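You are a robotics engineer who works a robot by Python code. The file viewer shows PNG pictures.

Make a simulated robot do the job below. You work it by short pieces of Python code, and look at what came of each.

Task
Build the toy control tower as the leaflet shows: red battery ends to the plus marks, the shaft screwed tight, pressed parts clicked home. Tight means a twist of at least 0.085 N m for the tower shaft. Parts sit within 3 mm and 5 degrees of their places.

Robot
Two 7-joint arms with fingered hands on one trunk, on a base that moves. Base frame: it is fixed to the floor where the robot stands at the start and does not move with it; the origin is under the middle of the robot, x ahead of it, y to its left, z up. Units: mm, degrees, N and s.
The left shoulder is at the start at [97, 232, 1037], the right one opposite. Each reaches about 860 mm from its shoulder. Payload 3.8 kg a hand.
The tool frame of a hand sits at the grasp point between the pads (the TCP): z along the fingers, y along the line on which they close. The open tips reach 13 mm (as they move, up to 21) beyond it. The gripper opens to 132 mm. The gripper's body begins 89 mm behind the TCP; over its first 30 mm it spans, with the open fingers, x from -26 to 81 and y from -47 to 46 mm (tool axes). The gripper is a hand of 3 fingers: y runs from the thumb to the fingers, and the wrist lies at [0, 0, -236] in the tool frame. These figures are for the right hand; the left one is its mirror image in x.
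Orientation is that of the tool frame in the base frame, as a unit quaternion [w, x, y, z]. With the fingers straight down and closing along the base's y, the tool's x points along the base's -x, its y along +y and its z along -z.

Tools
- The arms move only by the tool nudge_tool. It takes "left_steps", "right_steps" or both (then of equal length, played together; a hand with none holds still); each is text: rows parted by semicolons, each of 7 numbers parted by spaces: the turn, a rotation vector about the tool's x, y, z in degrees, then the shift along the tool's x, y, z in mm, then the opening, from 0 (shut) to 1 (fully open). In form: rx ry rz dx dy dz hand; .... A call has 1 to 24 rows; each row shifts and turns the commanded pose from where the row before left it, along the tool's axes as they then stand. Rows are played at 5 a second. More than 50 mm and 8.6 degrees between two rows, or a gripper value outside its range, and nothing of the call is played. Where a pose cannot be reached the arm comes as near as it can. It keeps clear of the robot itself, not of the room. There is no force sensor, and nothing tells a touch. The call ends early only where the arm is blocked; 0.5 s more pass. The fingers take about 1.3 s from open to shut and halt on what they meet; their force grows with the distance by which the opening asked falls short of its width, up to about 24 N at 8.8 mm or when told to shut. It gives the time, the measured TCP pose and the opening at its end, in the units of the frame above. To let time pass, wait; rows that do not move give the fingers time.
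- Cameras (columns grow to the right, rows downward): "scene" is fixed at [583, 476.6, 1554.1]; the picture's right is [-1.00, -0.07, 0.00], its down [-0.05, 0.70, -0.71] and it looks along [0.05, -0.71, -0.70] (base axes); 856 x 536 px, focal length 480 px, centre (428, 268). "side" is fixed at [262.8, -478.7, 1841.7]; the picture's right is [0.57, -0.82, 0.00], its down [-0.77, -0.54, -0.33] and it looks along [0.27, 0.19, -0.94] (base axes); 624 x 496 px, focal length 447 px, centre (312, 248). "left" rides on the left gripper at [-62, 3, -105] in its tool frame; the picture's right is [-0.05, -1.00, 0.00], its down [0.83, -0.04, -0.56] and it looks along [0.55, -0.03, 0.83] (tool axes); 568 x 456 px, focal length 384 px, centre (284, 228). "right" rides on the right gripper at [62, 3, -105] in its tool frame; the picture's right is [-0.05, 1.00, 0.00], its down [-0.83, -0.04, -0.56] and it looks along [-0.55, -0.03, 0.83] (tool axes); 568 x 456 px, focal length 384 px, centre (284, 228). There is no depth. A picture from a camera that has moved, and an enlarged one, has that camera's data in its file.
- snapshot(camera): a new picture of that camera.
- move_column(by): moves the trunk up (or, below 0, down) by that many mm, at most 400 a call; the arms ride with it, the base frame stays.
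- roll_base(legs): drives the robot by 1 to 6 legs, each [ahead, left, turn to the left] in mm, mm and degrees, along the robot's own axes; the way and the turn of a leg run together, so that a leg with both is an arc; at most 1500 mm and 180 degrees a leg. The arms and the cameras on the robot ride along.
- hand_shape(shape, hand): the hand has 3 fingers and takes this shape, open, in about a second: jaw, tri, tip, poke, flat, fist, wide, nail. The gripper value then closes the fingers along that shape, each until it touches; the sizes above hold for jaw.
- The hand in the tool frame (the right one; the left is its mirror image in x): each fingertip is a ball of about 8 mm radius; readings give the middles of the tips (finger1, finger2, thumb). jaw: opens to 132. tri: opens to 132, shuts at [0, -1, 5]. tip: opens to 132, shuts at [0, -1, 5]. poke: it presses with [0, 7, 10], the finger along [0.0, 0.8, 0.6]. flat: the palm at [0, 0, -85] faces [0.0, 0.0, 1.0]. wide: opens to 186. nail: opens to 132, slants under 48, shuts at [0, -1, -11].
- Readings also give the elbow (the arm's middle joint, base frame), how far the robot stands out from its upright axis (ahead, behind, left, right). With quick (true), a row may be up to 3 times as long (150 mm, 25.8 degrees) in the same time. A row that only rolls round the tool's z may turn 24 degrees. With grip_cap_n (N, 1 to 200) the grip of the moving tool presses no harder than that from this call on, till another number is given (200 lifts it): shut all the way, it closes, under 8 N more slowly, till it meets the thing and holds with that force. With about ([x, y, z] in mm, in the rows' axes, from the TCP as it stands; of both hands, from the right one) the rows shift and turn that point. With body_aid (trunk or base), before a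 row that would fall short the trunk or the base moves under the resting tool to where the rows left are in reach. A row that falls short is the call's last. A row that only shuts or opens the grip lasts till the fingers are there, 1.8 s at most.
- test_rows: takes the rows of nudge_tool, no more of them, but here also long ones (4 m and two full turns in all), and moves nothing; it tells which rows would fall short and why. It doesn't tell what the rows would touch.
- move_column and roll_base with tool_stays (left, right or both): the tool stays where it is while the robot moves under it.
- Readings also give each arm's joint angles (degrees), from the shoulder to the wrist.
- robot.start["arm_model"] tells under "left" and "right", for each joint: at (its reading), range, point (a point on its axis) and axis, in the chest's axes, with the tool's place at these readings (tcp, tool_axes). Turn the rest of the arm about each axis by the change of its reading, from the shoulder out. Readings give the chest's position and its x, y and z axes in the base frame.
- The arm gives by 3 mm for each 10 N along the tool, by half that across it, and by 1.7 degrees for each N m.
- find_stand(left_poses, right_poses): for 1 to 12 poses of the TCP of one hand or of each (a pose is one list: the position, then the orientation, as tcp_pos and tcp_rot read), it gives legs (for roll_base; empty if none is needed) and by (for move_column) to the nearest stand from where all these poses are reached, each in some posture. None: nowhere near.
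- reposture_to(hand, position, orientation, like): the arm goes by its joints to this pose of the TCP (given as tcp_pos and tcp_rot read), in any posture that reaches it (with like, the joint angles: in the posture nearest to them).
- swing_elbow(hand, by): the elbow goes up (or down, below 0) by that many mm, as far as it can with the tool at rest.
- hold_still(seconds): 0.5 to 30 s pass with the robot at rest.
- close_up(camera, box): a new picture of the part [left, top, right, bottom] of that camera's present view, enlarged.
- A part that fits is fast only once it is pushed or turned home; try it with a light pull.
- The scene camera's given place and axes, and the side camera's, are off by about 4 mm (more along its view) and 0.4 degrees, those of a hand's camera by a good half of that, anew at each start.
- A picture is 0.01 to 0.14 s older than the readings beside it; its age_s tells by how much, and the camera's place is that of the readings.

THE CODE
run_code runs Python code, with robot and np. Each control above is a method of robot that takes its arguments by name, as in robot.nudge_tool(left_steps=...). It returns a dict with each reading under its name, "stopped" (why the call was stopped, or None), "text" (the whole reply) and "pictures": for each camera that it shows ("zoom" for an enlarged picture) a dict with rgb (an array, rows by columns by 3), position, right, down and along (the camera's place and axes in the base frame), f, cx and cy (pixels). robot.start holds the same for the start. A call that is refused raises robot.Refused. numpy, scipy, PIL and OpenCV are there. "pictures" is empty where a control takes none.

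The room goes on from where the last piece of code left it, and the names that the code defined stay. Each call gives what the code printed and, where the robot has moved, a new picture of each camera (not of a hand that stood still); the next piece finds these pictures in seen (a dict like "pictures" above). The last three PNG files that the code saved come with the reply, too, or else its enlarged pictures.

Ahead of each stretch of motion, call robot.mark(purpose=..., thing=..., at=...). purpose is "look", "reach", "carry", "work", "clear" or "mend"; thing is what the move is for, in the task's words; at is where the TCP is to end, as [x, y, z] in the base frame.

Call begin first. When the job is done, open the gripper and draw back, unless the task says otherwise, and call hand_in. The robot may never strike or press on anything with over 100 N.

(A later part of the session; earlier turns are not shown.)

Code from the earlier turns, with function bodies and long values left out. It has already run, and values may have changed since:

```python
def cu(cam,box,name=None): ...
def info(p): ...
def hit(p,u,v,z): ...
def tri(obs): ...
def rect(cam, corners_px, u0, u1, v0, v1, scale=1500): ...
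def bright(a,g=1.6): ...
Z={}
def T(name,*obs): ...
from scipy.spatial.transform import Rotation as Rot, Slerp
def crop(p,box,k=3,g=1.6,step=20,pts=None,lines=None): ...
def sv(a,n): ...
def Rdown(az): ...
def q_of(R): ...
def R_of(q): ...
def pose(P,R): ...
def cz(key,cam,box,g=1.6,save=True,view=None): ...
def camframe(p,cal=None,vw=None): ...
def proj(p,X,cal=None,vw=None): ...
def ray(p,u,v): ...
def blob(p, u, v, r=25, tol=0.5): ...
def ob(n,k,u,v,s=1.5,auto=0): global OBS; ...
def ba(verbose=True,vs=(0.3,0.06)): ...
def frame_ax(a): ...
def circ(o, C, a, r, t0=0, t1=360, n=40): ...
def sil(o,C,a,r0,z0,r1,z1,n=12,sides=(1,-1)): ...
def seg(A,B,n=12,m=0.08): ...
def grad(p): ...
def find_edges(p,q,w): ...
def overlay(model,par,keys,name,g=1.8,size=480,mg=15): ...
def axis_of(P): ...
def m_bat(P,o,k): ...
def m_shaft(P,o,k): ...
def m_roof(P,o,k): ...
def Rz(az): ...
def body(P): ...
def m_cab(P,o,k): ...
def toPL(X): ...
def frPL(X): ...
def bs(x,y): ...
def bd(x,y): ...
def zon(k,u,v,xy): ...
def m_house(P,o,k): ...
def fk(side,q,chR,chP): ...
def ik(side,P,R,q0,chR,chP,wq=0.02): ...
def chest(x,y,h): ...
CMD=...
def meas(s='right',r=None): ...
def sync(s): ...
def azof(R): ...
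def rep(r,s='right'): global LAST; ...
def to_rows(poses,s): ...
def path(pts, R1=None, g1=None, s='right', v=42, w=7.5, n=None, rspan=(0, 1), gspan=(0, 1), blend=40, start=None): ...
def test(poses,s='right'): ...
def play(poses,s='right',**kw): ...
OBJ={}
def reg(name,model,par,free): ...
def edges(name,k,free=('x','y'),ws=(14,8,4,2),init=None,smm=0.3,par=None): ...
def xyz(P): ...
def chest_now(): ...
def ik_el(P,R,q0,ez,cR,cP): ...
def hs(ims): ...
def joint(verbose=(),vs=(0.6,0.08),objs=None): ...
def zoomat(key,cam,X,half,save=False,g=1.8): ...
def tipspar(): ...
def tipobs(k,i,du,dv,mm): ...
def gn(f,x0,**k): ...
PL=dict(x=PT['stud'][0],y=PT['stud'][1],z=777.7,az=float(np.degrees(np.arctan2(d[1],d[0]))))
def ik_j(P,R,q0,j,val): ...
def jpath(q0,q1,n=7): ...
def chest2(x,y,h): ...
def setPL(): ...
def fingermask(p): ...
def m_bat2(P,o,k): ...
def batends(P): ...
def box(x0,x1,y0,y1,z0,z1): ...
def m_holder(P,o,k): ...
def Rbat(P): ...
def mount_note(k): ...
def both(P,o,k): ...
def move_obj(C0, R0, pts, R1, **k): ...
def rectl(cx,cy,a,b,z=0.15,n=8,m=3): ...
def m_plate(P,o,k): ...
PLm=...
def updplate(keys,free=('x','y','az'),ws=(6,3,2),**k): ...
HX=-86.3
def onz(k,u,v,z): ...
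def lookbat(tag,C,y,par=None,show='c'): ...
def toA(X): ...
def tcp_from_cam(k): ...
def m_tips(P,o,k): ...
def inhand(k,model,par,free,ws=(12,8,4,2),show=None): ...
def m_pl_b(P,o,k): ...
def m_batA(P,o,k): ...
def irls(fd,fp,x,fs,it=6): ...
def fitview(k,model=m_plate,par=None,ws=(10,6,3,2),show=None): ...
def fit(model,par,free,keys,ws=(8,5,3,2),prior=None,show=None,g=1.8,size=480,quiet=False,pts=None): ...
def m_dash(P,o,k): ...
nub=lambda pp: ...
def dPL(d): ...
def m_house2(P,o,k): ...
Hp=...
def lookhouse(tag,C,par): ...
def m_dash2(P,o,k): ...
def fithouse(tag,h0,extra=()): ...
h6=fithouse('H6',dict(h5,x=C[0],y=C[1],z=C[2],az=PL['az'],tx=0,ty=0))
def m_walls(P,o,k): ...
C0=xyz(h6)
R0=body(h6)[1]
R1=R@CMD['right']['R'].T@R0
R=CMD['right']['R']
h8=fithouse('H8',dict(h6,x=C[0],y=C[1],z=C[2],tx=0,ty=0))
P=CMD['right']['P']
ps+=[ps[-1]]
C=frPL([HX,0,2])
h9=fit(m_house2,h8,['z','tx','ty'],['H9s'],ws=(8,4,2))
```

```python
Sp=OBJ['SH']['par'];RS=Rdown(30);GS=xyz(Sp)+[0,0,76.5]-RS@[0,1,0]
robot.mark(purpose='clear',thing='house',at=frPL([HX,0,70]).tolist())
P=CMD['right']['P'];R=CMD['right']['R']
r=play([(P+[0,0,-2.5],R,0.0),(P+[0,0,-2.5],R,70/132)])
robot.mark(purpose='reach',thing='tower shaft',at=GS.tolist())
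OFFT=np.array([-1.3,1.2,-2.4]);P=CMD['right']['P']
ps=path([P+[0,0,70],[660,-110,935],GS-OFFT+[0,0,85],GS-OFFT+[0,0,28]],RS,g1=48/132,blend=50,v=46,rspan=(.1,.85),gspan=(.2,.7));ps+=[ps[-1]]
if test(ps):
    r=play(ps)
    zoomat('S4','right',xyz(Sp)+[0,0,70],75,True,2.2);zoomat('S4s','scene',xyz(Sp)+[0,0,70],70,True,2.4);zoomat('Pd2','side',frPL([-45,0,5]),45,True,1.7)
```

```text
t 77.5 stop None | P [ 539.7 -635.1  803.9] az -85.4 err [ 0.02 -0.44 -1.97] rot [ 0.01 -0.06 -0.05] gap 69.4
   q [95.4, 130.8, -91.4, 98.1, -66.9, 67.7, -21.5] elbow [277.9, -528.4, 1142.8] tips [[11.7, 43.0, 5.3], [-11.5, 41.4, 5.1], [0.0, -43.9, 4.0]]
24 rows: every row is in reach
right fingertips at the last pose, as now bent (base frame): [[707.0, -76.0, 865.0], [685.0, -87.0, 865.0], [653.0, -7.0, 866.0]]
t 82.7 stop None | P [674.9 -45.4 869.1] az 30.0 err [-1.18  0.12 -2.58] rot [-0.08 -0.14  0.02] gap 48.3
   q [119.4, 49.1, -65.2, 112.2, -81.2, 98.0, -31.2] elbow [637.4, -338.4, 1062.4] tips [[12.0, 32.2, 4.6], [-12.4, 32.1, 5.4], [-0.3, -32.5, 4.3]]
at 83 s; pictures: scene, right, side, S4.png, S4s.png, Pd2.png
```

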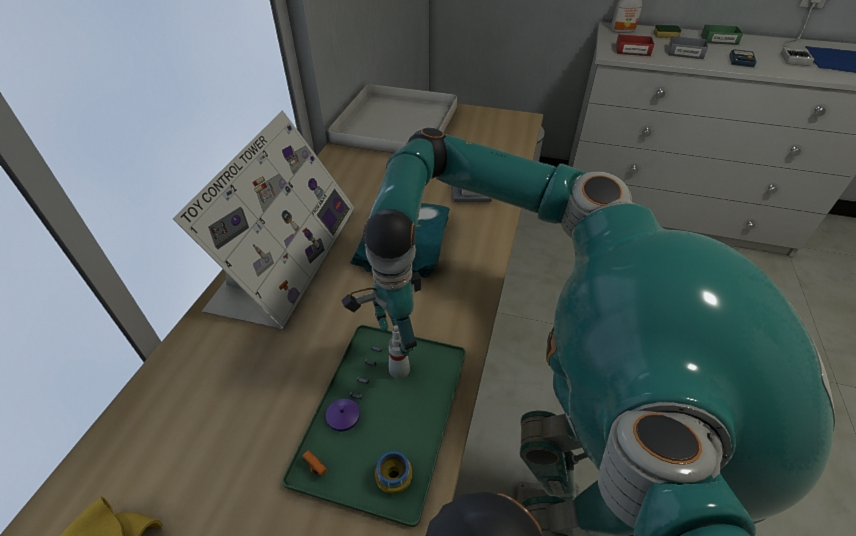

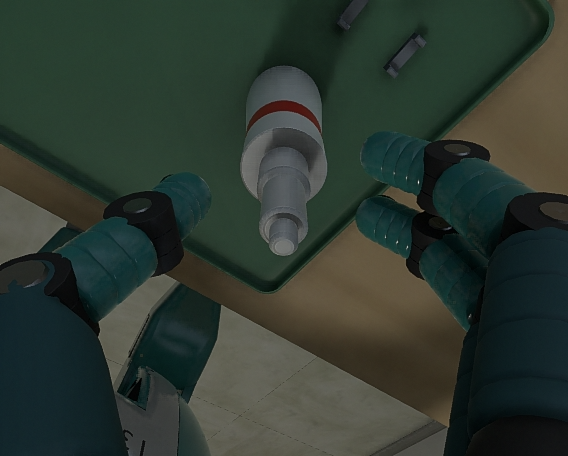

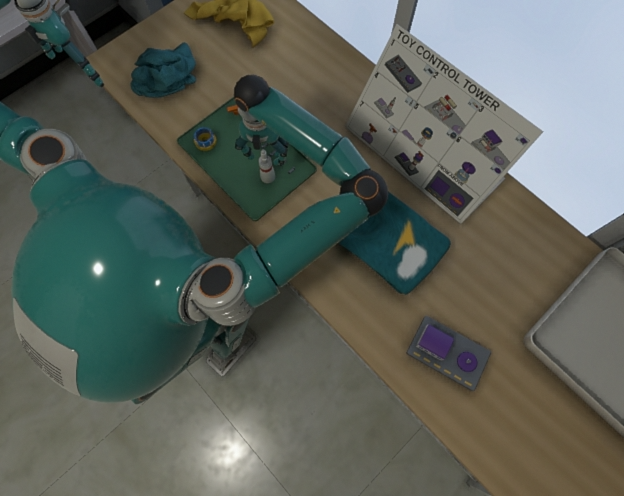

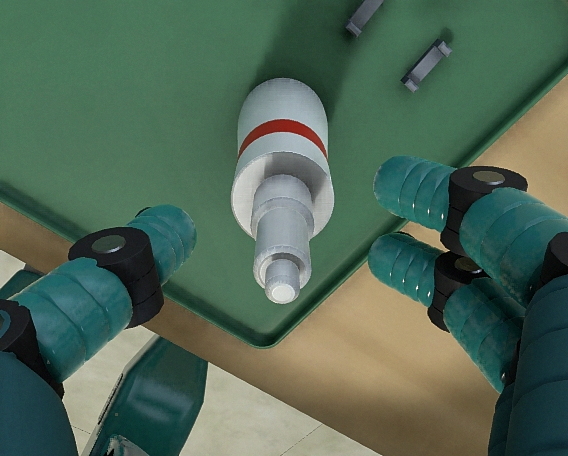

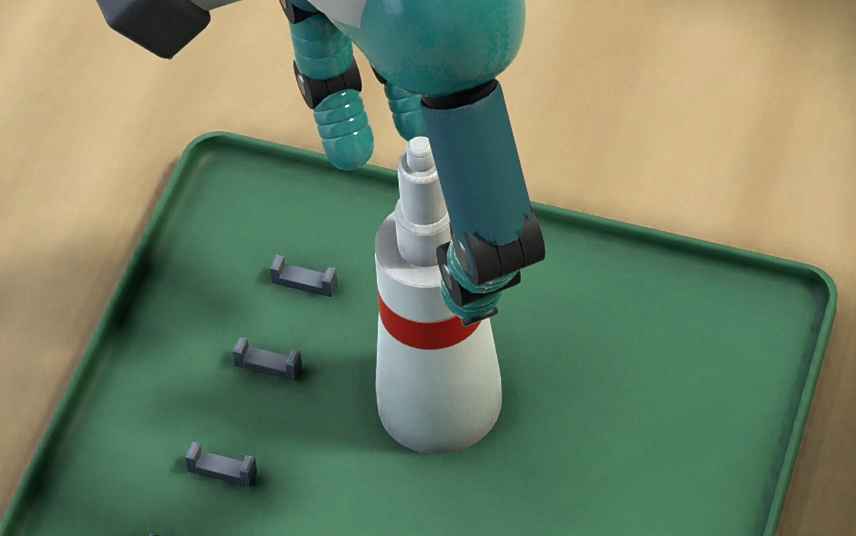

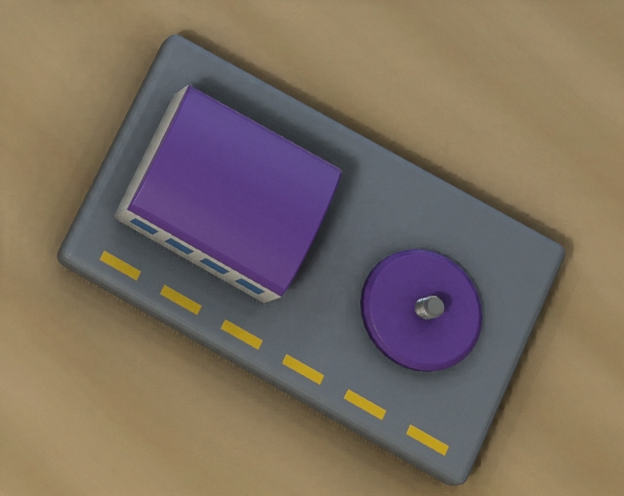

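```python
zoomat('S4z','right',xyz(Sp)+[0,0,90],45);fingermask(Z['S4z']);fingermask(Z['S4s'])
Sp=fit(m_shaft,Sp,['x','y','z'],['t1_sc','t1_sd'],ws=(3,2))
fitview('S4z',m_shaft,Sp,show='a')
Pt=tcp_from_cam('S4z');print(mount_note('S4z'),Pt,Pt-CMD['right']['P'],'shaft foot in tool',meas()[1].T@(xyz(Sp)-Pt))
p=fit(m_dash,PLm,['x','y','az'],['Pd2'],ws=(4,2));print({f:round(p[f]-PLm[f],2) for f in('x','y','az')});PL2=p
def m_disc(P,o,k):
    C,R=body(P);a=R[:,2];S=C+R@[P['sx'],P['sy'],0]
    return [circ(o,S,a,P['rd'],-70,70,20),circ(o,S+a*(P['hd']-1),a,P['rd'],110,250,20),circ(o,S+a*P['hd'],a,P['rs'],-70,70,8),circ(o,S+a*P['hs'],a,P['rt'],110,250,8)]+sil(o,S,a,P['rs'],P['hd']+1,P['rs'],P['hs']-2,8)
fitview('Q1f');D=dict(PLm,hd=4,rs=4,hs=18,rt=3,sx=0,sy=0)
D=fit(m_disc,D,['sx','sy','rd','hd','rs','hs','rt'],['Pd','P11s','P7s2','Q1f'],ws=(4,3,2),show='b',size=330,g=2.2)
```

```text
{'x': 675.28, 'y': -45.22, 'z': 764.81} sd [0.03 0.04 0.07] med 0.19 n 275
view S4z [ 0.91  0.31 -0.99  0.05 -0.07 -0.06] med 0.4 n 137
[  61.65    2.76 -105.01] [675.19 -45.55 870.74] [-0.88 -0.03 -0.94] shaft foot in tool [  0.09  -0.5  105.93]
{'x': 545.8, 'y': -720.53, 'az': -85.32} sd [0.05 0.07 0.05] med 0.04 n 132
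{'x': 0.04, 'y': -0.03, 'az': -0.09}
view Q1f [-0.27  0.93 -0.21 -0.03 -0.02  0.02] med 0.18 n 88
{'sx': -0.31, 'sy': -0.08, 'rd': 22.8, 'hd': 5.36, 'rs': 3.96, 'hs': 18.56, 'rt': 3.41} sd [0.09 0.06 0.08 0.2  0.07 0.33 0.2 ] med 0.26 n 158
at 83 s; pictures: a.png, b.png
```

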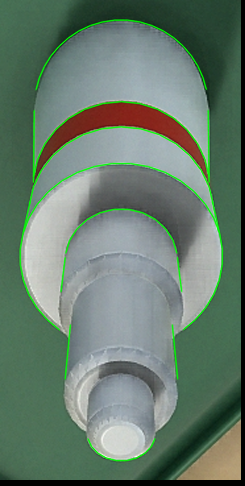

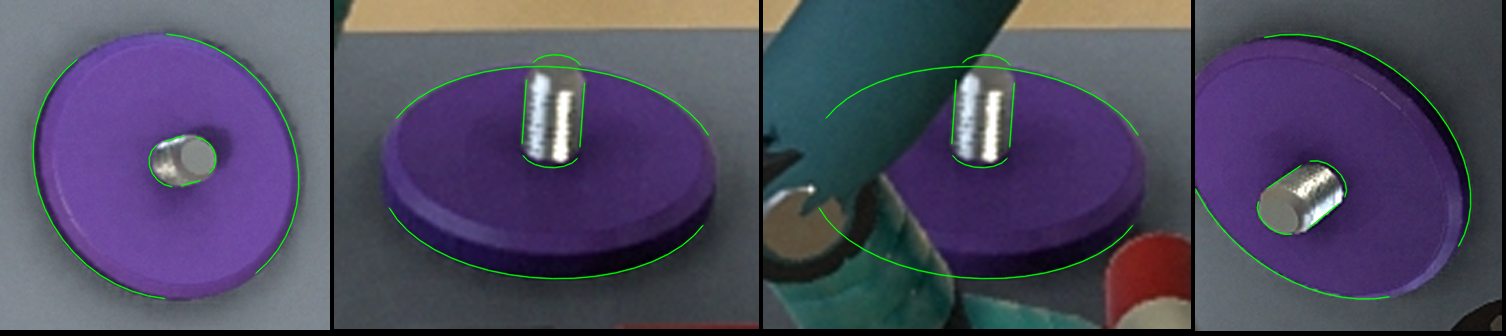

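```python
PLm.update(PL2);PL.update({f:PLm[f] for f in('x','y','z','az')});PLm.update(sx=-0.3,sy=-0.08,rd=22.8);STUD=np.array([-0.3,-0.08,0])
R=CMD['right']['R'];P=CMD['right']['P']+R@[0.1,-1.8,29.4]
ps=path([P],g1=42/132,n=5);ps+=[(P,R,0.0),(P,R,0.0),(P,R,0.0)]
r=play(ps,grip_cap_n=10)
def lookshaft(tag,C,par,ref=None,show='a',free=('x','y','z','tx','ty'),side=False):
    zoomat(tag,'right',C+[0,0,80],52);zoomat(tag+'s','scene',C+[0,0,50],60);ks=[tag,tag+'s']
    if side: zoomat(tag+'d','side',C+[0,0,50],60);ks.append(tag+'d')
    for k in ks: fingermask(Z[k])
    if ref: ref(tag)
    s=fit(m_shaft,dict(par,x=C[0],y=C[1],z=C[2]),list(free),ks,ws=(10,6,3,2),show=show,g=2.0)
    Pt=tcp_from_cam(tag);R=meas()[1];print('tcp-cmd',Pt-CMD['right']['P'],'foot in tool',R.T@(xyz(s)-Pt),'axis in tool',np.degrees(R.T@axis_of(s))[:2]);return s
Sp.update(tx=0,ty=0)
s5=lookshaft('S5',xyz(Sp),Sp,ref=lambda t:fitview(t,m_shaft,Sp),side=True)
```

```text
t 85.7 stop None | P [674.4 -44.  841.1] az 30.0 err [-0.86 -0.08 -1.18] rot [ 0.03 -0.11  0.02] gap 24.6
   q [116.5, 48.6, -67.3, 113.2, -84.7, 95.6, -30.9] elbow [639.5, -340.9, 1045.2] tips [[13.1, 19.8, 3.8], [-12.8, 19.8, 4.8], [-0.1, -21.2, 4.5]]
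view S5 [-0.05  0.04  0.24 -0.02  0.    0.  ] med 0.36 n 100
{'x': 675.73, 'y': -45.15, 'z': 765.15, 'tx': -0.19, 'ty': -0.05} sd [0.07 0.07 0.09 0.06 0.05] med 0.44 n 255
tcp-cmd [-1.06 -0.3  -0.55] foot in tool [ 0.71  1.54 76.58] axis in tool [-0.08 -0.02]
at 86 s; pictures: scene, right, side, a.png
```

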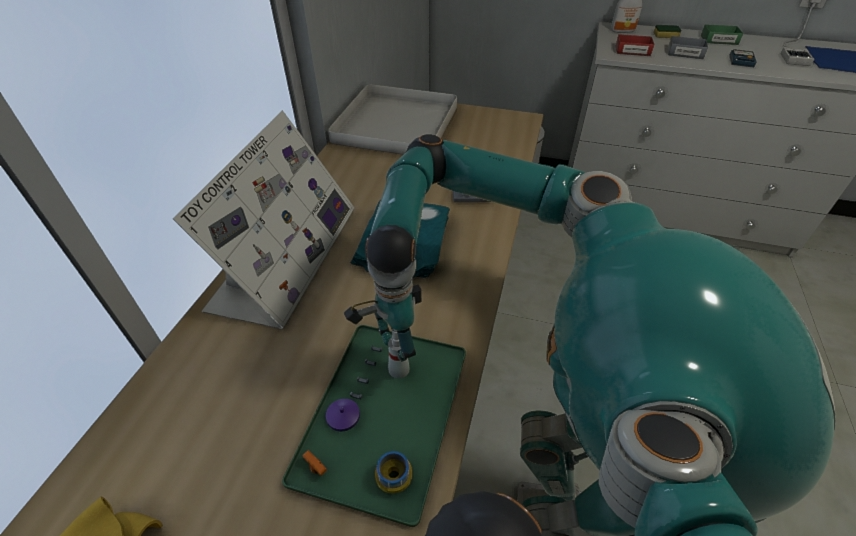

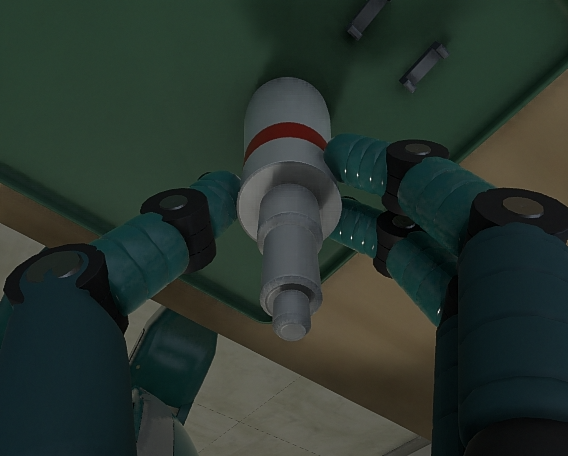

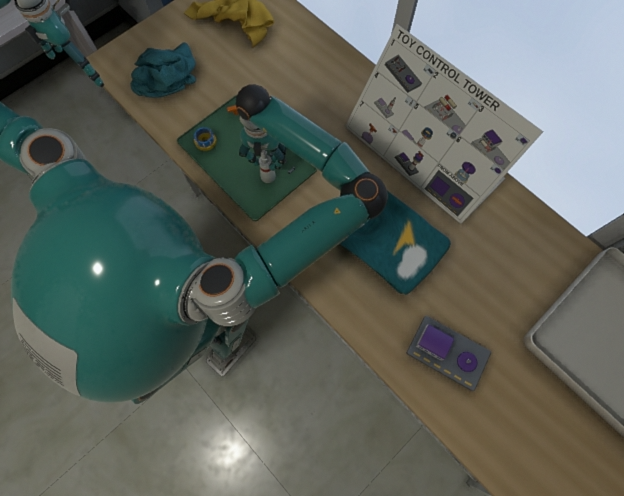

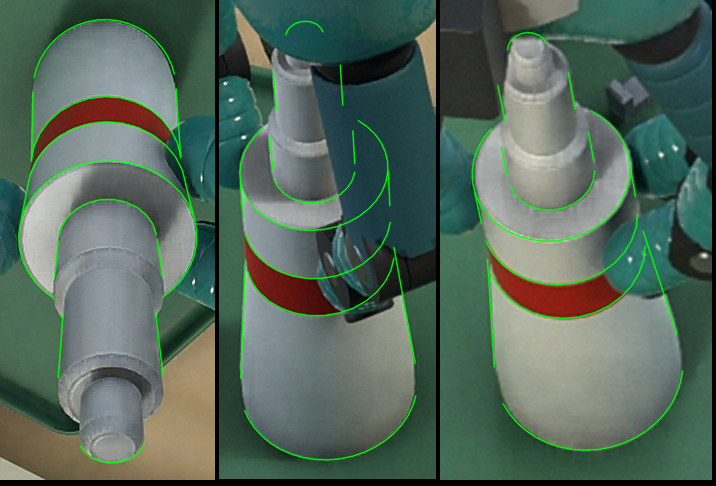

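```python
ts=np.array([0.4,1.5,76.6]);RS2=Rdown(36)
Pg=frPL(STUD+[0,0,27])-RS2@ts-np.array([-1.2,-0.5,-1.8])
robot.mark(purpose='carry',thing='tower shaft',at=(frPL(STUD+[0,0,17])-RS2@ts).tolist())
P=CMD['right']['P']
ps=path([P+[-3,-25,80],Pg+[6,25,42],Pg],RS2,blend=50,v=44,rspan=(.2,.8));ps+=[ps[-1]]*2
def m_ref(P,o,k):
    C,R=body(P);hp=dict(Hp,**dict(zip('xyz',C+R@[HX,0,0.1])),az=P['az'],tx=0,ty=0)
    return m_dash2(P,o,k)+m_house2(hp,o,k)
def refplate(tag):
    zoomat(tag+'k','right',frPL([-25,-10,0]),75);zoomat(tag+'p','scene',frPL([-45,0,10]),30);fingermask(Z[tag+'k']);fingermask(Z[tag+'p'])
    p=fit(m_ref,PLm,['x','y','az'],[tag+'p'],ws=(6,3,2),quiet=True);print('plate',{f:round(p[f]-PLm[f],2) for f in('x','y','az')})
    if max(abs(p[f]-PLm[f]) for f in('x','y','az'))>0.35: PLm.update(p);PL.update({f:PLm[f] for f in('x','y','z','az')});print('PLATE UPDATED')
    fitview(tag+'k',m_ref,show='b')
if test(ps):
    r=play(ps)
    s6=lookshaft('S6',frPL(STUD+[0,0,27]),s5,ref=refplate);print('foot over stud',toPL(xyz(s6))-STUD)
```

```text
22 rows: every row is in reach
right fingertips at the last pose, as now bent (base frame): [[566.0, -727.0, 876.0], [547.0, -742.0, 876.0], [533.0, -701.0, 877.0]]
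t 90.4 stop None | P [ 543.2 -718.3  881.2] az 36.1 err [-2.49  0.46 -2.  ] rot [-0.29  0.15  0.11] gap 24.5
   q [94.6, 125.1, -82.2, 71.9, -64.5, 84.2, -158.4] elbow [307.7, -535.8, 1137.1] tips [[13.1, 19.8, 3.8], [-11.3, 19.0, 5.0], [-0.1, -21.2, 4.5]]
plate {'x': 0.12, 'y': -0.24, 'az': 0.07}
view S6k [ 0.9   1.7   0.14 -0.1  -0.02  0.01] med 0.15 n 140
{'x': 544.72, 'y': -719.27, 'z': 804.38, 'tx': 0.5, 'ty': -0.45} sd [0.1  0.1  0.1  0.08 0.08] med 0.44 n 202
tcp-cmd [-1.86 -0.36 -2.23] foot in tool [ 1.02  0.45 76.58] axis in tool [-0.15  0.8 ]
foot over stud [-1.04 -0.9  26.58]
at 90 s; pictures: scene, right, side, b.png, a.png
```

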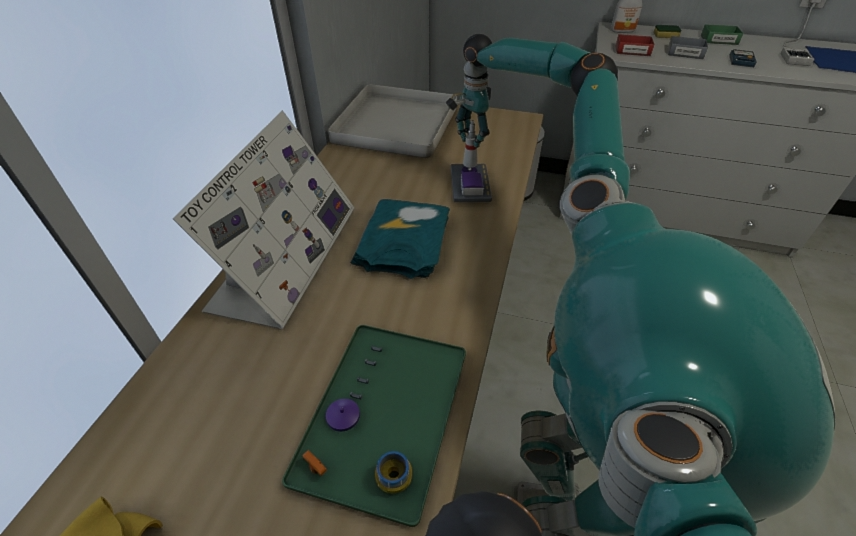

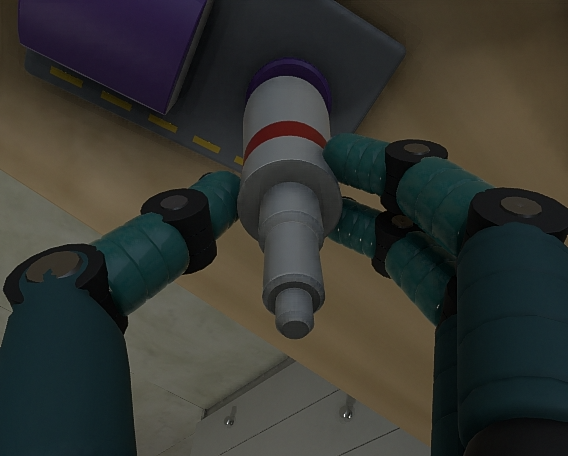

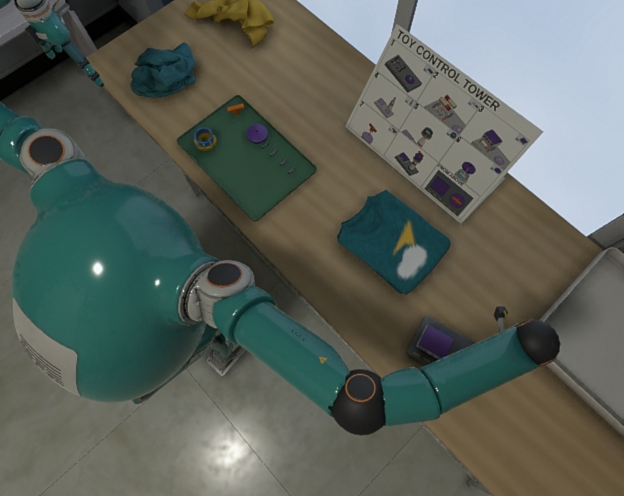

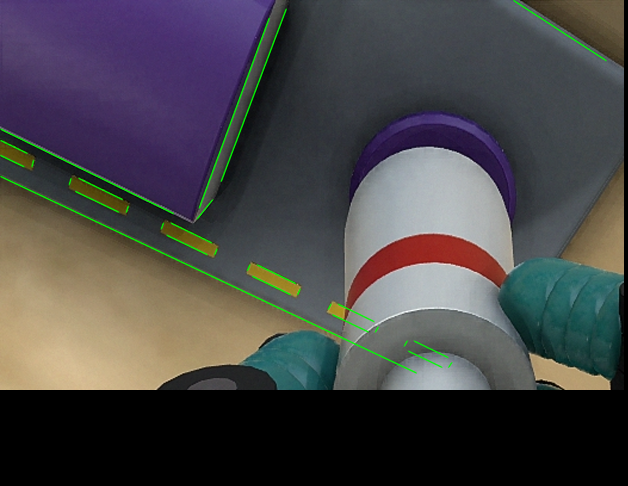

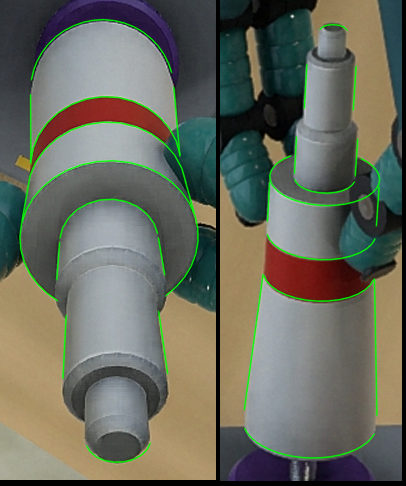

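```python
def Rtilt(s): return Rot.from_rotvec(np.radians([-s.get('ty',0),s.get('tx',0),0])).as_matrix()
ps=move_obj(xyz(s6),Rtilt(s6),[frPL(STUD+[0,0,22]),frPL(STUD+[0,0,14.5])],np.eye(3),n=7,rspan=(0,.35),blend=2);ps+=[ps[-1]]
r=play(ps)
s7=lookshaft('S7',frPL(STUD+[0,0,15]),dict(s5,tx=0,ty=0),ref=refplate);print('foot over stud',toPL(xyz(s7))-STUD)
```

```text
t 92.0 stop None | P [ 544.9 -717.9  868.9] az 36.1 err [-1.09  1.21 -2.22] rot [0.08 0.14 0.11] gap 24.5
   q [98.3, 124.9, -86.5, 72.6, -65.2, 82.5, -158.1] elbow [307.9, -541.0, 1131.1] tips [[13.1, 19.8, 3.8], [-11.3, 19.0, 5.0], [-0.1, -21.2, 4.5]]
plate {'x': 0.13, 'y': -0.27, 'az': 0.07}
view S7k [ 0.94  1.67  0.76 -0.1  -0.01  0.  ] med 0.15 n 138
{'x': 546.25, 'y': -720.21, 'z': 792.88, 'tx': 0.27, 'ty': -0.2} sd [0.08 0.09 0.11 0.07 0.07] med 0.46 n 216
tcp-cmd [-0.79 -0.76 -1.1 ] foot in tool [ 0.56  0.21 77.15] axis in tool [0.17 0.83]
foot over stud [ 0.01  0.56 15.07]
at 92 s; pictures: scene, right, side, b.png, a.png
```

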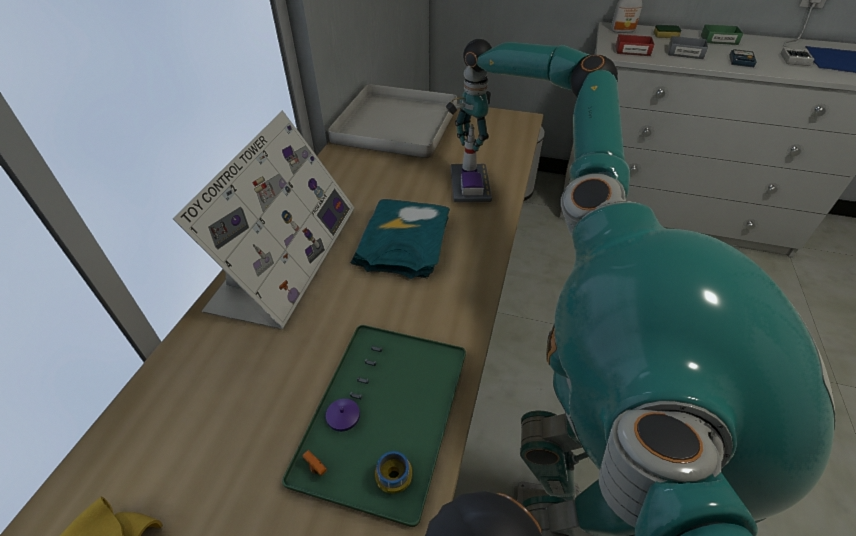

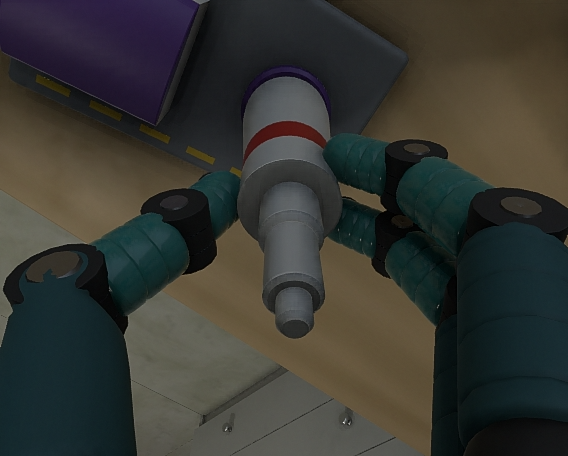

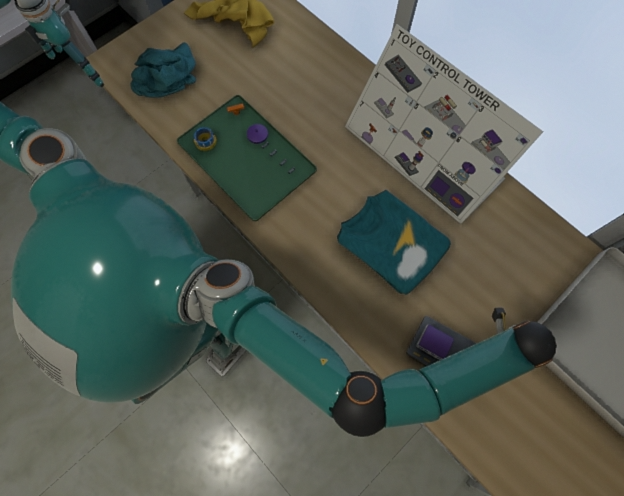

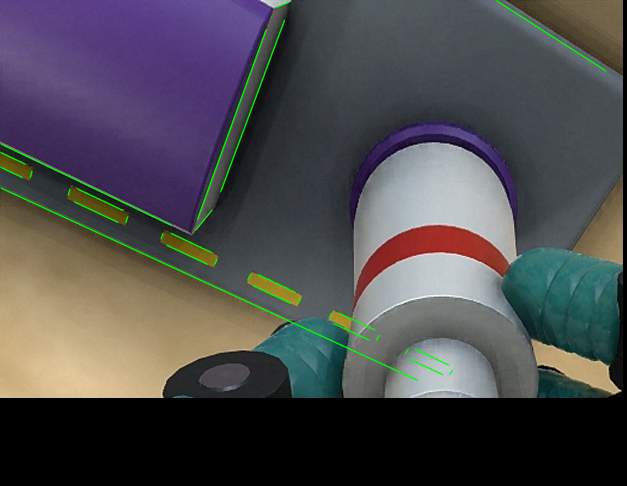

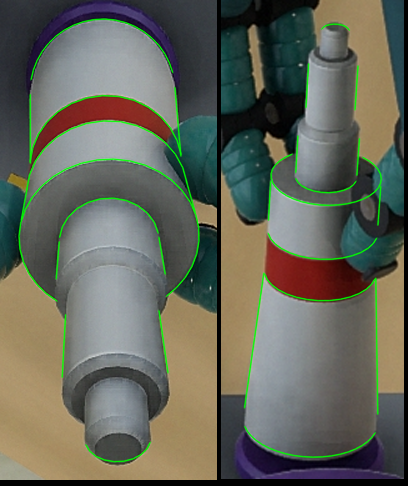

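```python
robot.mark(purpose='work',thing='tower shaft, screw tight',at=(frPL(STUD+[0,0,5.4])-RS2@ts).tolist())
P=CMD['right']['P']+dPL([0,-0.5,-5.5])
ps=path([P],n=4);ps+=[ps[-1]]
r=play(ps)
s8=lookshaft('S8',frPL(STUD+[0,0,11]),dict(s5,tx=0,ty=0),ref=refplate);print('foot over stud',toPL(xyz(s8))-STUD)
```

```text
t 93.1 stop None | P [ 545.2 -718.2  865.6] az 36.1 err [-0.29  0.95 -0.02] rot [ 0.15 -0.08  0.11] gap 23.9
   q [98.1, 125.0, -87.2, 73.2, -64.9, 81.3, -158.1] elbow [305.9, -537.4, 1130.0] tips [[13.1, 19.8, 3.8], [-11.3, 19.0, 5.0], [-0.1, -21.2, 4.5]]
plate {'x': 0.6, 'y': 0.02, 'az': 0.29}
PLATE UPDATED
view S8k [-0.4   1.05  0.11 -0.07 -0.03 -0.04] med 0.12 n 133
{'x': 546.33, 'y': -720.62, 'z': 788.52, 'tx': -0.13, 'ty': -0.07} sd [0.09 0.09 0.11 0.08 0.07] med 0.44 n 203
tcp-cmd [-0.69 -0.59 -0.15] foot in tool [ 0.33  0.84 76.96] axis in tool [0.14 0.56]
foot over stud [ 0.41 -0.   10.72]
at 93 s; pictures: scene, right, side, b.png, a.png
```

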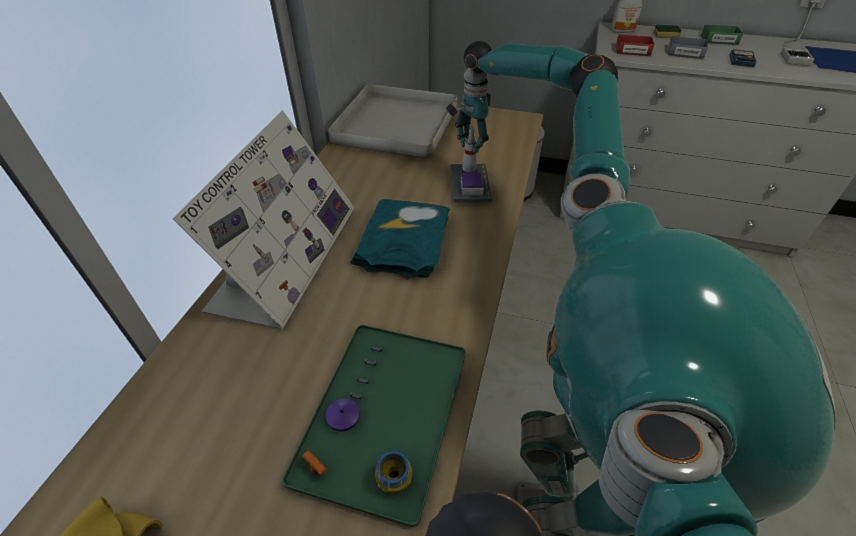

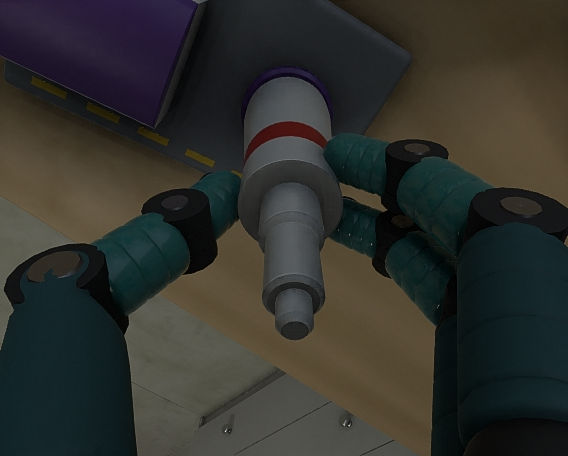

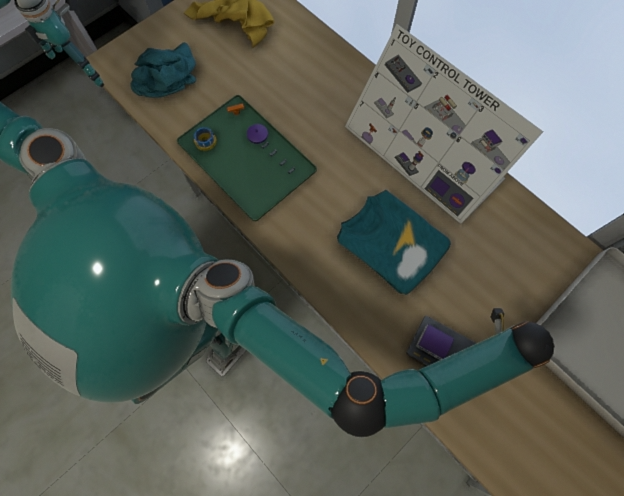

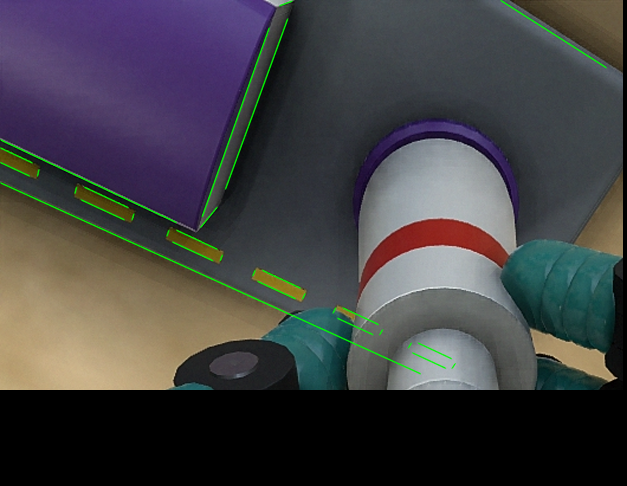

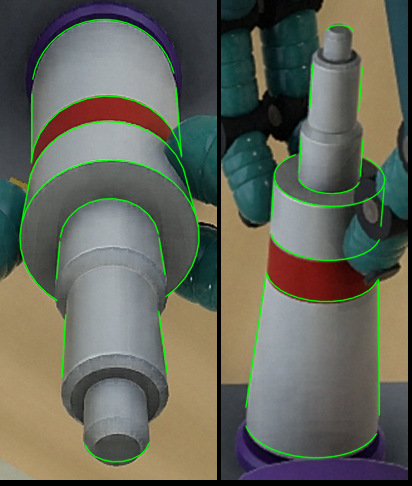

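```python
AX=np.array([0.45,1.4,4.5])
def screw(deg,feed,g=0.0,step=15,ax=None,vertical=True):
    ax=AX if ax is None else ax
    P0,R0=CMD['right']['P'],CMD['right']['R'];C=P0+R0@ax;Rv=Rdown(azof(R0));out=[]
    n=int(np.ceil(abs(deg)/step))+1;k=np.arange(n)+.5;v=np.minimum(1,np.minimum(k,n-k)/1.2+.08);u=np.cumsum(v)/v.sum()
    for x in u:
        R=Rv@Rot.from_rotvec([0,0,np.radians(deg*x)]).as_matrix();out.append((C+[0,0,-feed*x]-R@ax,R,g))
    return out
def rollrows(deg,feed,g,step=20,ax=None,**kw):
    # pure rolls about a point that rides with the tool
    ax=AX if ax is None else ax
    n=int(np.ceil(abs(deg)/step))+1;k=np.arange(n)+.5;v=np.minimum(1,np.minimum(k,n-k)/1.2+.08);v/=v.sum()
    gs=np.broadcast_to(g,n) if np.isscalar(g) else g(n)
    t='; '.join('0 0 %.3f 0 0 %.3f %.4f'%(deg*x,feed*x,gg) for x,gg in zip(v,gs))
    r=robot.nudge_tool(right_steps=t,about=[float(a) for a in ax],**kw)
    P0,R0=CMD['right']['P'],CMD['right']['R'];R=R0@Rot.from_rotvec([0,0,np.radians(deg)]).as_matrix()
    CMD['right'].update(P=P0+R0@ax+R0@[0,0,feed]-R@ax,R=R,g=float(gs[-1]));rep(r);return r
r=play(screw(8,0.1,step=8))
r=rollrows(112,0.7,0.0,step=16)
s9=lookshaft('S9',frPL(STUD+[0,0,10]),dict(s5,tx=0,ty=0),ref=refplate);print('foot over stud',toPL(xyz(s9))-STUD)
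```

```text
t 93.8 stop None | P [ 545.3 -718.1  865.7] az 28.2 err [-0.36  0.93  0.16] rot [ 0.03 -0.11  0.24] gap 23.9
   q [97.0, 124.7, -86.5, 72.6, -64.2, 81.6, -150.5] elbow [308.8, -539.0, 1131.1] tips [[13.1, 19.8, 3.8], [-11.3, 19.0, 5.0], [-0.1, -21.2, 4.5]]
t 95.8 stop None | P [ 547.6 -718.6  864.3] az -84.2 err [-0.46  0.86 -0.54] rot [ 0.34 -0.31 -0.16] gap 23.7
   q [88.7, 124.3, -81.6, 71.8, -60.6, 80.0, -39.3] elbow [312.9, -532.4, 1138.3] tips [[13.1, 19.8, 3.8], [-11.3, 19.0, 5.0], [-0.1, -21.2, 4.5]]
plate {'x': 0.06, 'y': 0.02, 'az': -0.04}
view S9k [ 0.52 -1.34 -0.14  0.05  0.05 -0.07] med 0.55 n 77
{'x': 546.39, 'y': -720.53, 'z': 787.75, 'tx': -0.06, 'ty': -0.15} sd [0.07 0.1  0.07 0.04 0.08] med 0.41 n 231
tcp-cmd [-0.56 -0.29 -0.28] foot in tool [ 1.07  1.65 76.79] axis in tool [-0.16 -0.27]
foot over stud [0.32 0.06 9.95]
at 96 s; pictures: scene, right, side, b.png, a.png
```

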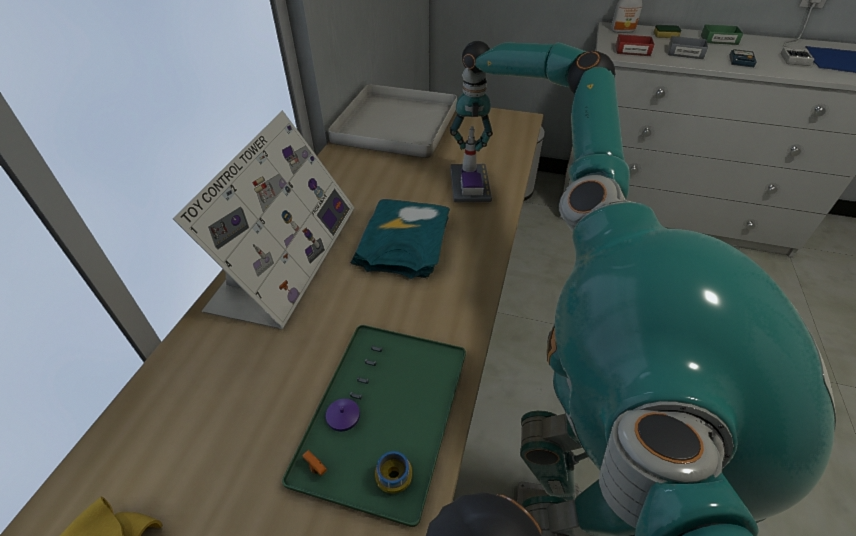

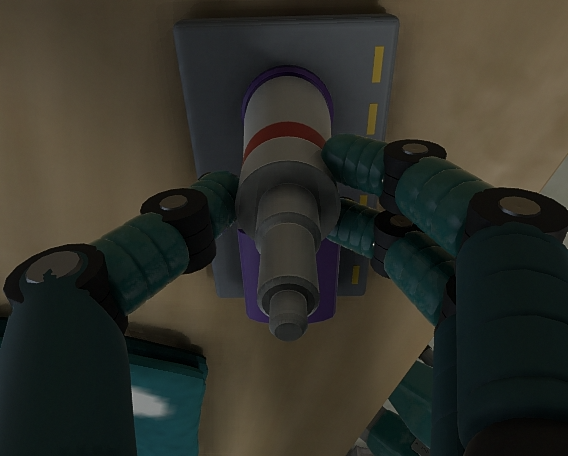

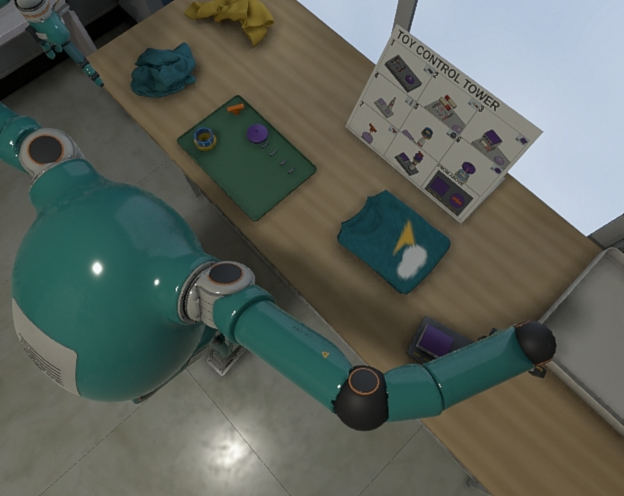

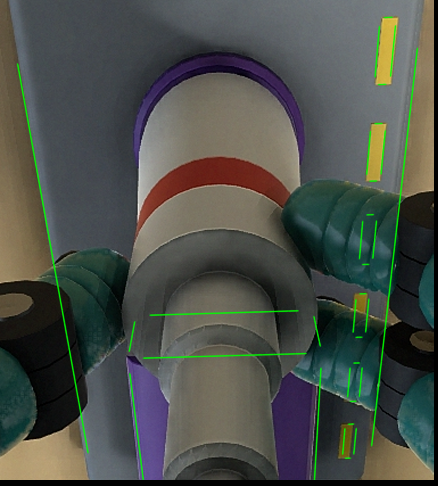

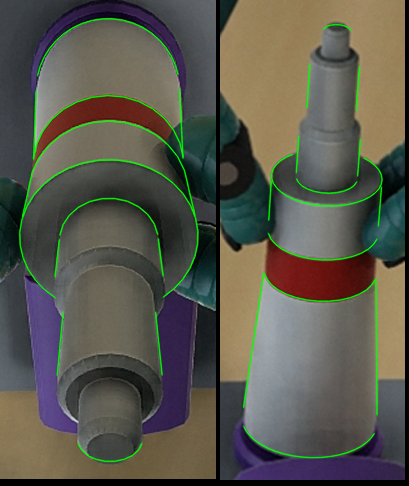

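```python
def shaft_z(k):
    C=frPL(STUD+[0,0,0]);best=None
    s=fit(m_shaft,dict(Sp,x=C[0],y=C[1]+0.0,z=ZS[0],tx=0,ty=0),['x','z'],[k],ws=(5,3,2),quiet=True);return s['z']-PL['z']
ZS=[788.2]
print([round(shaft_z(k),2) for k in('S8s','S9s')])
AX=np.array([0.6,1.5,4.5])
r=rollrows(200,1.3,0.0,step=20)
def status(tag):
    zoomat(tag+'s','scene',frPL([0,0,60]),60);zoomat(tag+'p','scene',frPL([-45,0,10]),30);fingermask(Z[tag+'s']);fingermask(Z[tag+'p'])
    p=fit(m_ref,PLm,['x','y','az'],[tag+'p'],ws=(8,4,2),quiet=True);print('plate',{f:round(p[f]-PLm[f],2) for f in('x','y','az')})
    if max(abs(p[f]-PLm[f]) for f in('x','y','az'))>0.35: PLm.update(p);PL.update({f:PLm[f] for f in('x','y','z','az')});print('PLATE UPDATED')
    z=shaft_z(tag+'s');ZS[0]=PL['z']+z-0.5;print('foot height',round(z,2));sv(crop(Z[tag+'s'],[280,0,600,500],1.5,2.2,0),'a');return z
ZS=[786.8];status('S10')
```

```text
[10.63, 10.19]
t 98.3 stop None | P [ 544.5 -719.8  864.3] az 76.0 err [-0.53  0.64  0.76] rot [-0.29 -0.37  0.03] gap 23.8
   q [68.3, 126.2, -70.8, 72.0, -51.2, 74.5, 157.0] elbow [323.9, -523.9, 1161.0] tips [[13.1, 19.8, 3.8], [-11.3, 19.0, 5.0], [-0.1, -21.2, 4.5]]
plate {'x': 0.04, 'y': 0.05, 'az': -0.06}
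foot height 9.52
at 98 s; pictures: scene, right, side, a.png
```

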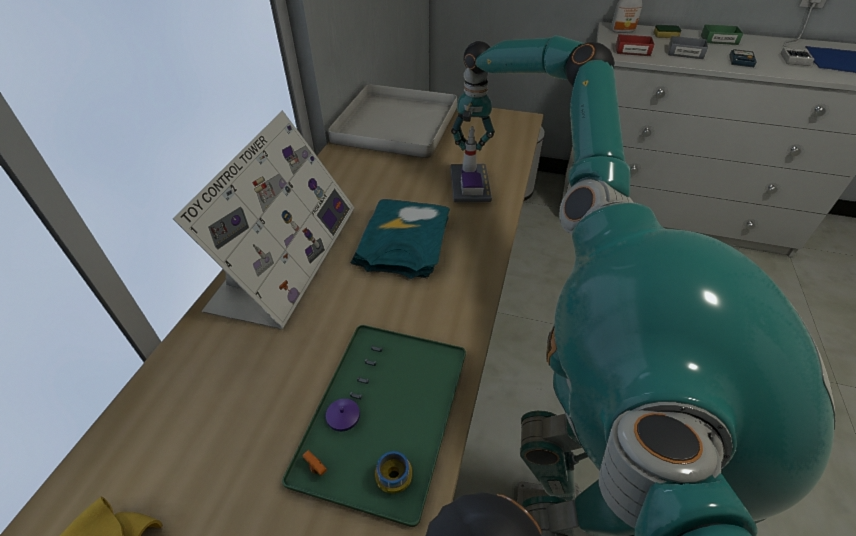

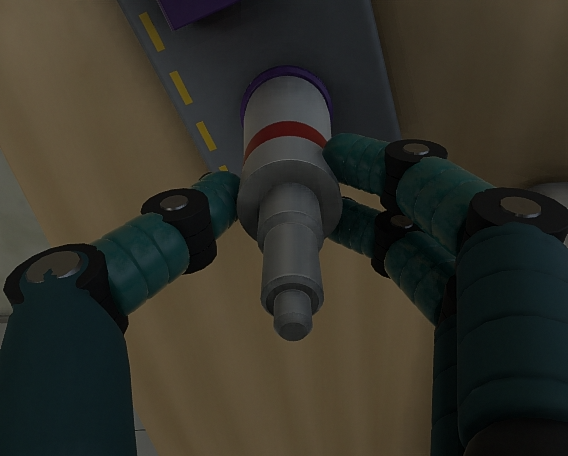

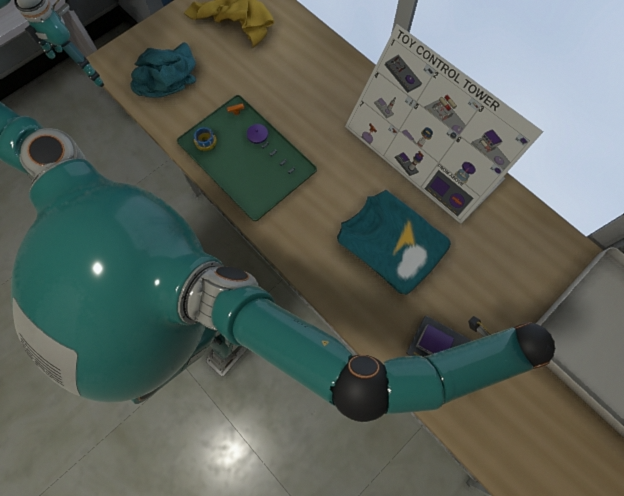

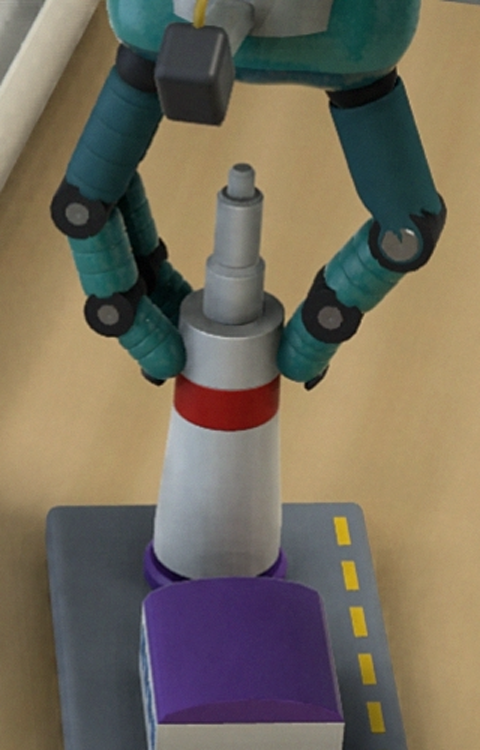

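```python
def regrip(deg,rise=1.0,cap=10,gopen=40/132):
    n=int(np.ceil(abs(deg)/23))+1;k=np.arange(n)+.5;v=np.minimum(1,np.minimum(k,n-k)/1.2+.08);v/=v.sum()
    rows=['0 0 0 0 0 0 %.4f'%gopen]+['0 0 %.3f 0 0 %.3f %.4f'%(-deg*x,-rise*x,gopen) for x in v]+['0 0 0 0 0 0 %.4f'%gopen,'0 0 0 0 0 0 0','0 0 0 0 0 0 0']
    r=robot.nudge_tool(right_steps='; '.join(rows),about=[float(a) for a in AX],grip_cap_n=cap)
    P0,R0=CMD['right']['P'],CMD['right']['R'];R=R0@Rot.from_rotvec([0,0,np.radians(-deg)]).as_matrix()
    CMD['right'].update(P=P0+R0@AX+R0@[0,0,-rise]-R@AX,R=R,g=0.0);rep(r);return r
for i in range(2):
    r=regrip(320,rise=2.0 if i==0 else 1.0)
    if r['stopped']: break
    r=rollrows(320,2.1,0.0,step=22)
    z=status('S1%d'%(i+1))
    if r['stopped'] or abs(PL['az']+85.05)>2: break
```

```text
t 104.4 stop None | P [ 544.2 -719.   862.1] az 35.9 err [-1.06  0.36 -3.44] rot [-0.07 -0.14 -0.11] gap 25.6
   q [95.3, 124.8, -85.6, 72.7, -63.7, 81.2, -158.4] elbow [309.3, -537.6, 1129.5] tips [[12.5, 22.3, 5.3], [-12.1, 19.7, 4.9], [-0.1, -21.2, 4.5]]
t 108.1 stop None | P [ 542.9 -721.6  862.3] az 75.6 err [-2.13 -1.16 -1.14] rot [-0.02 -0.16 -0.38] gap 25.3
   q [70.5, 125.8, -72.2, 71.7, -52.2, 75.1, 157.3] elbow [322.3, -524.9, 1155.6] tips [[11.9, 21.0, 4.9], [-12.0, 18.1, 4.4], [-0.1, -21.2, 4.5]]
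plate {'x': -2.1, 'y': -1.5, 'az': -1.27}
PLATE UPDATED
foot height 8.43
t 114.0 stop None | P [ 544.7 -719.2  861.8] az 36.3 err [-0.56  0.16 -2.64] rot [-0.18  0.18  0.25] gap 25.6
   q [95.7, 124.4, -86.4, 72.5, -63.8, 80.9, -158.8] elbow [311.1, -541.0, 1130.0] tips [[12.9, 19.2, 4.3], [-11.6, 20.0, 4.4], [-0.1, -21.2, 4.5]]
t 118.3 stop None | P [ 544.5 -720.3  862.1] az 76.4 err [-0.53  0.14 -0.24] rot [ 0.07 -0.09  0.35] gap 25.1
   q [70.4, 125.6, -72.0, 71.8, -52.4, 75.2, 157.0] elbow [321.1, -528.0, 1154.2] tips [[12.9, 19.2, 4.3], [-11.6, 20.0, 4.4], [-0.1, -21.2, 4.5]]
plate {'x': 0.67, 'y': -0.86, 'az': 0.13}
PLATE UPDATED
foot height 7.35
at 118 s; pictures: scene, side, a.png
```

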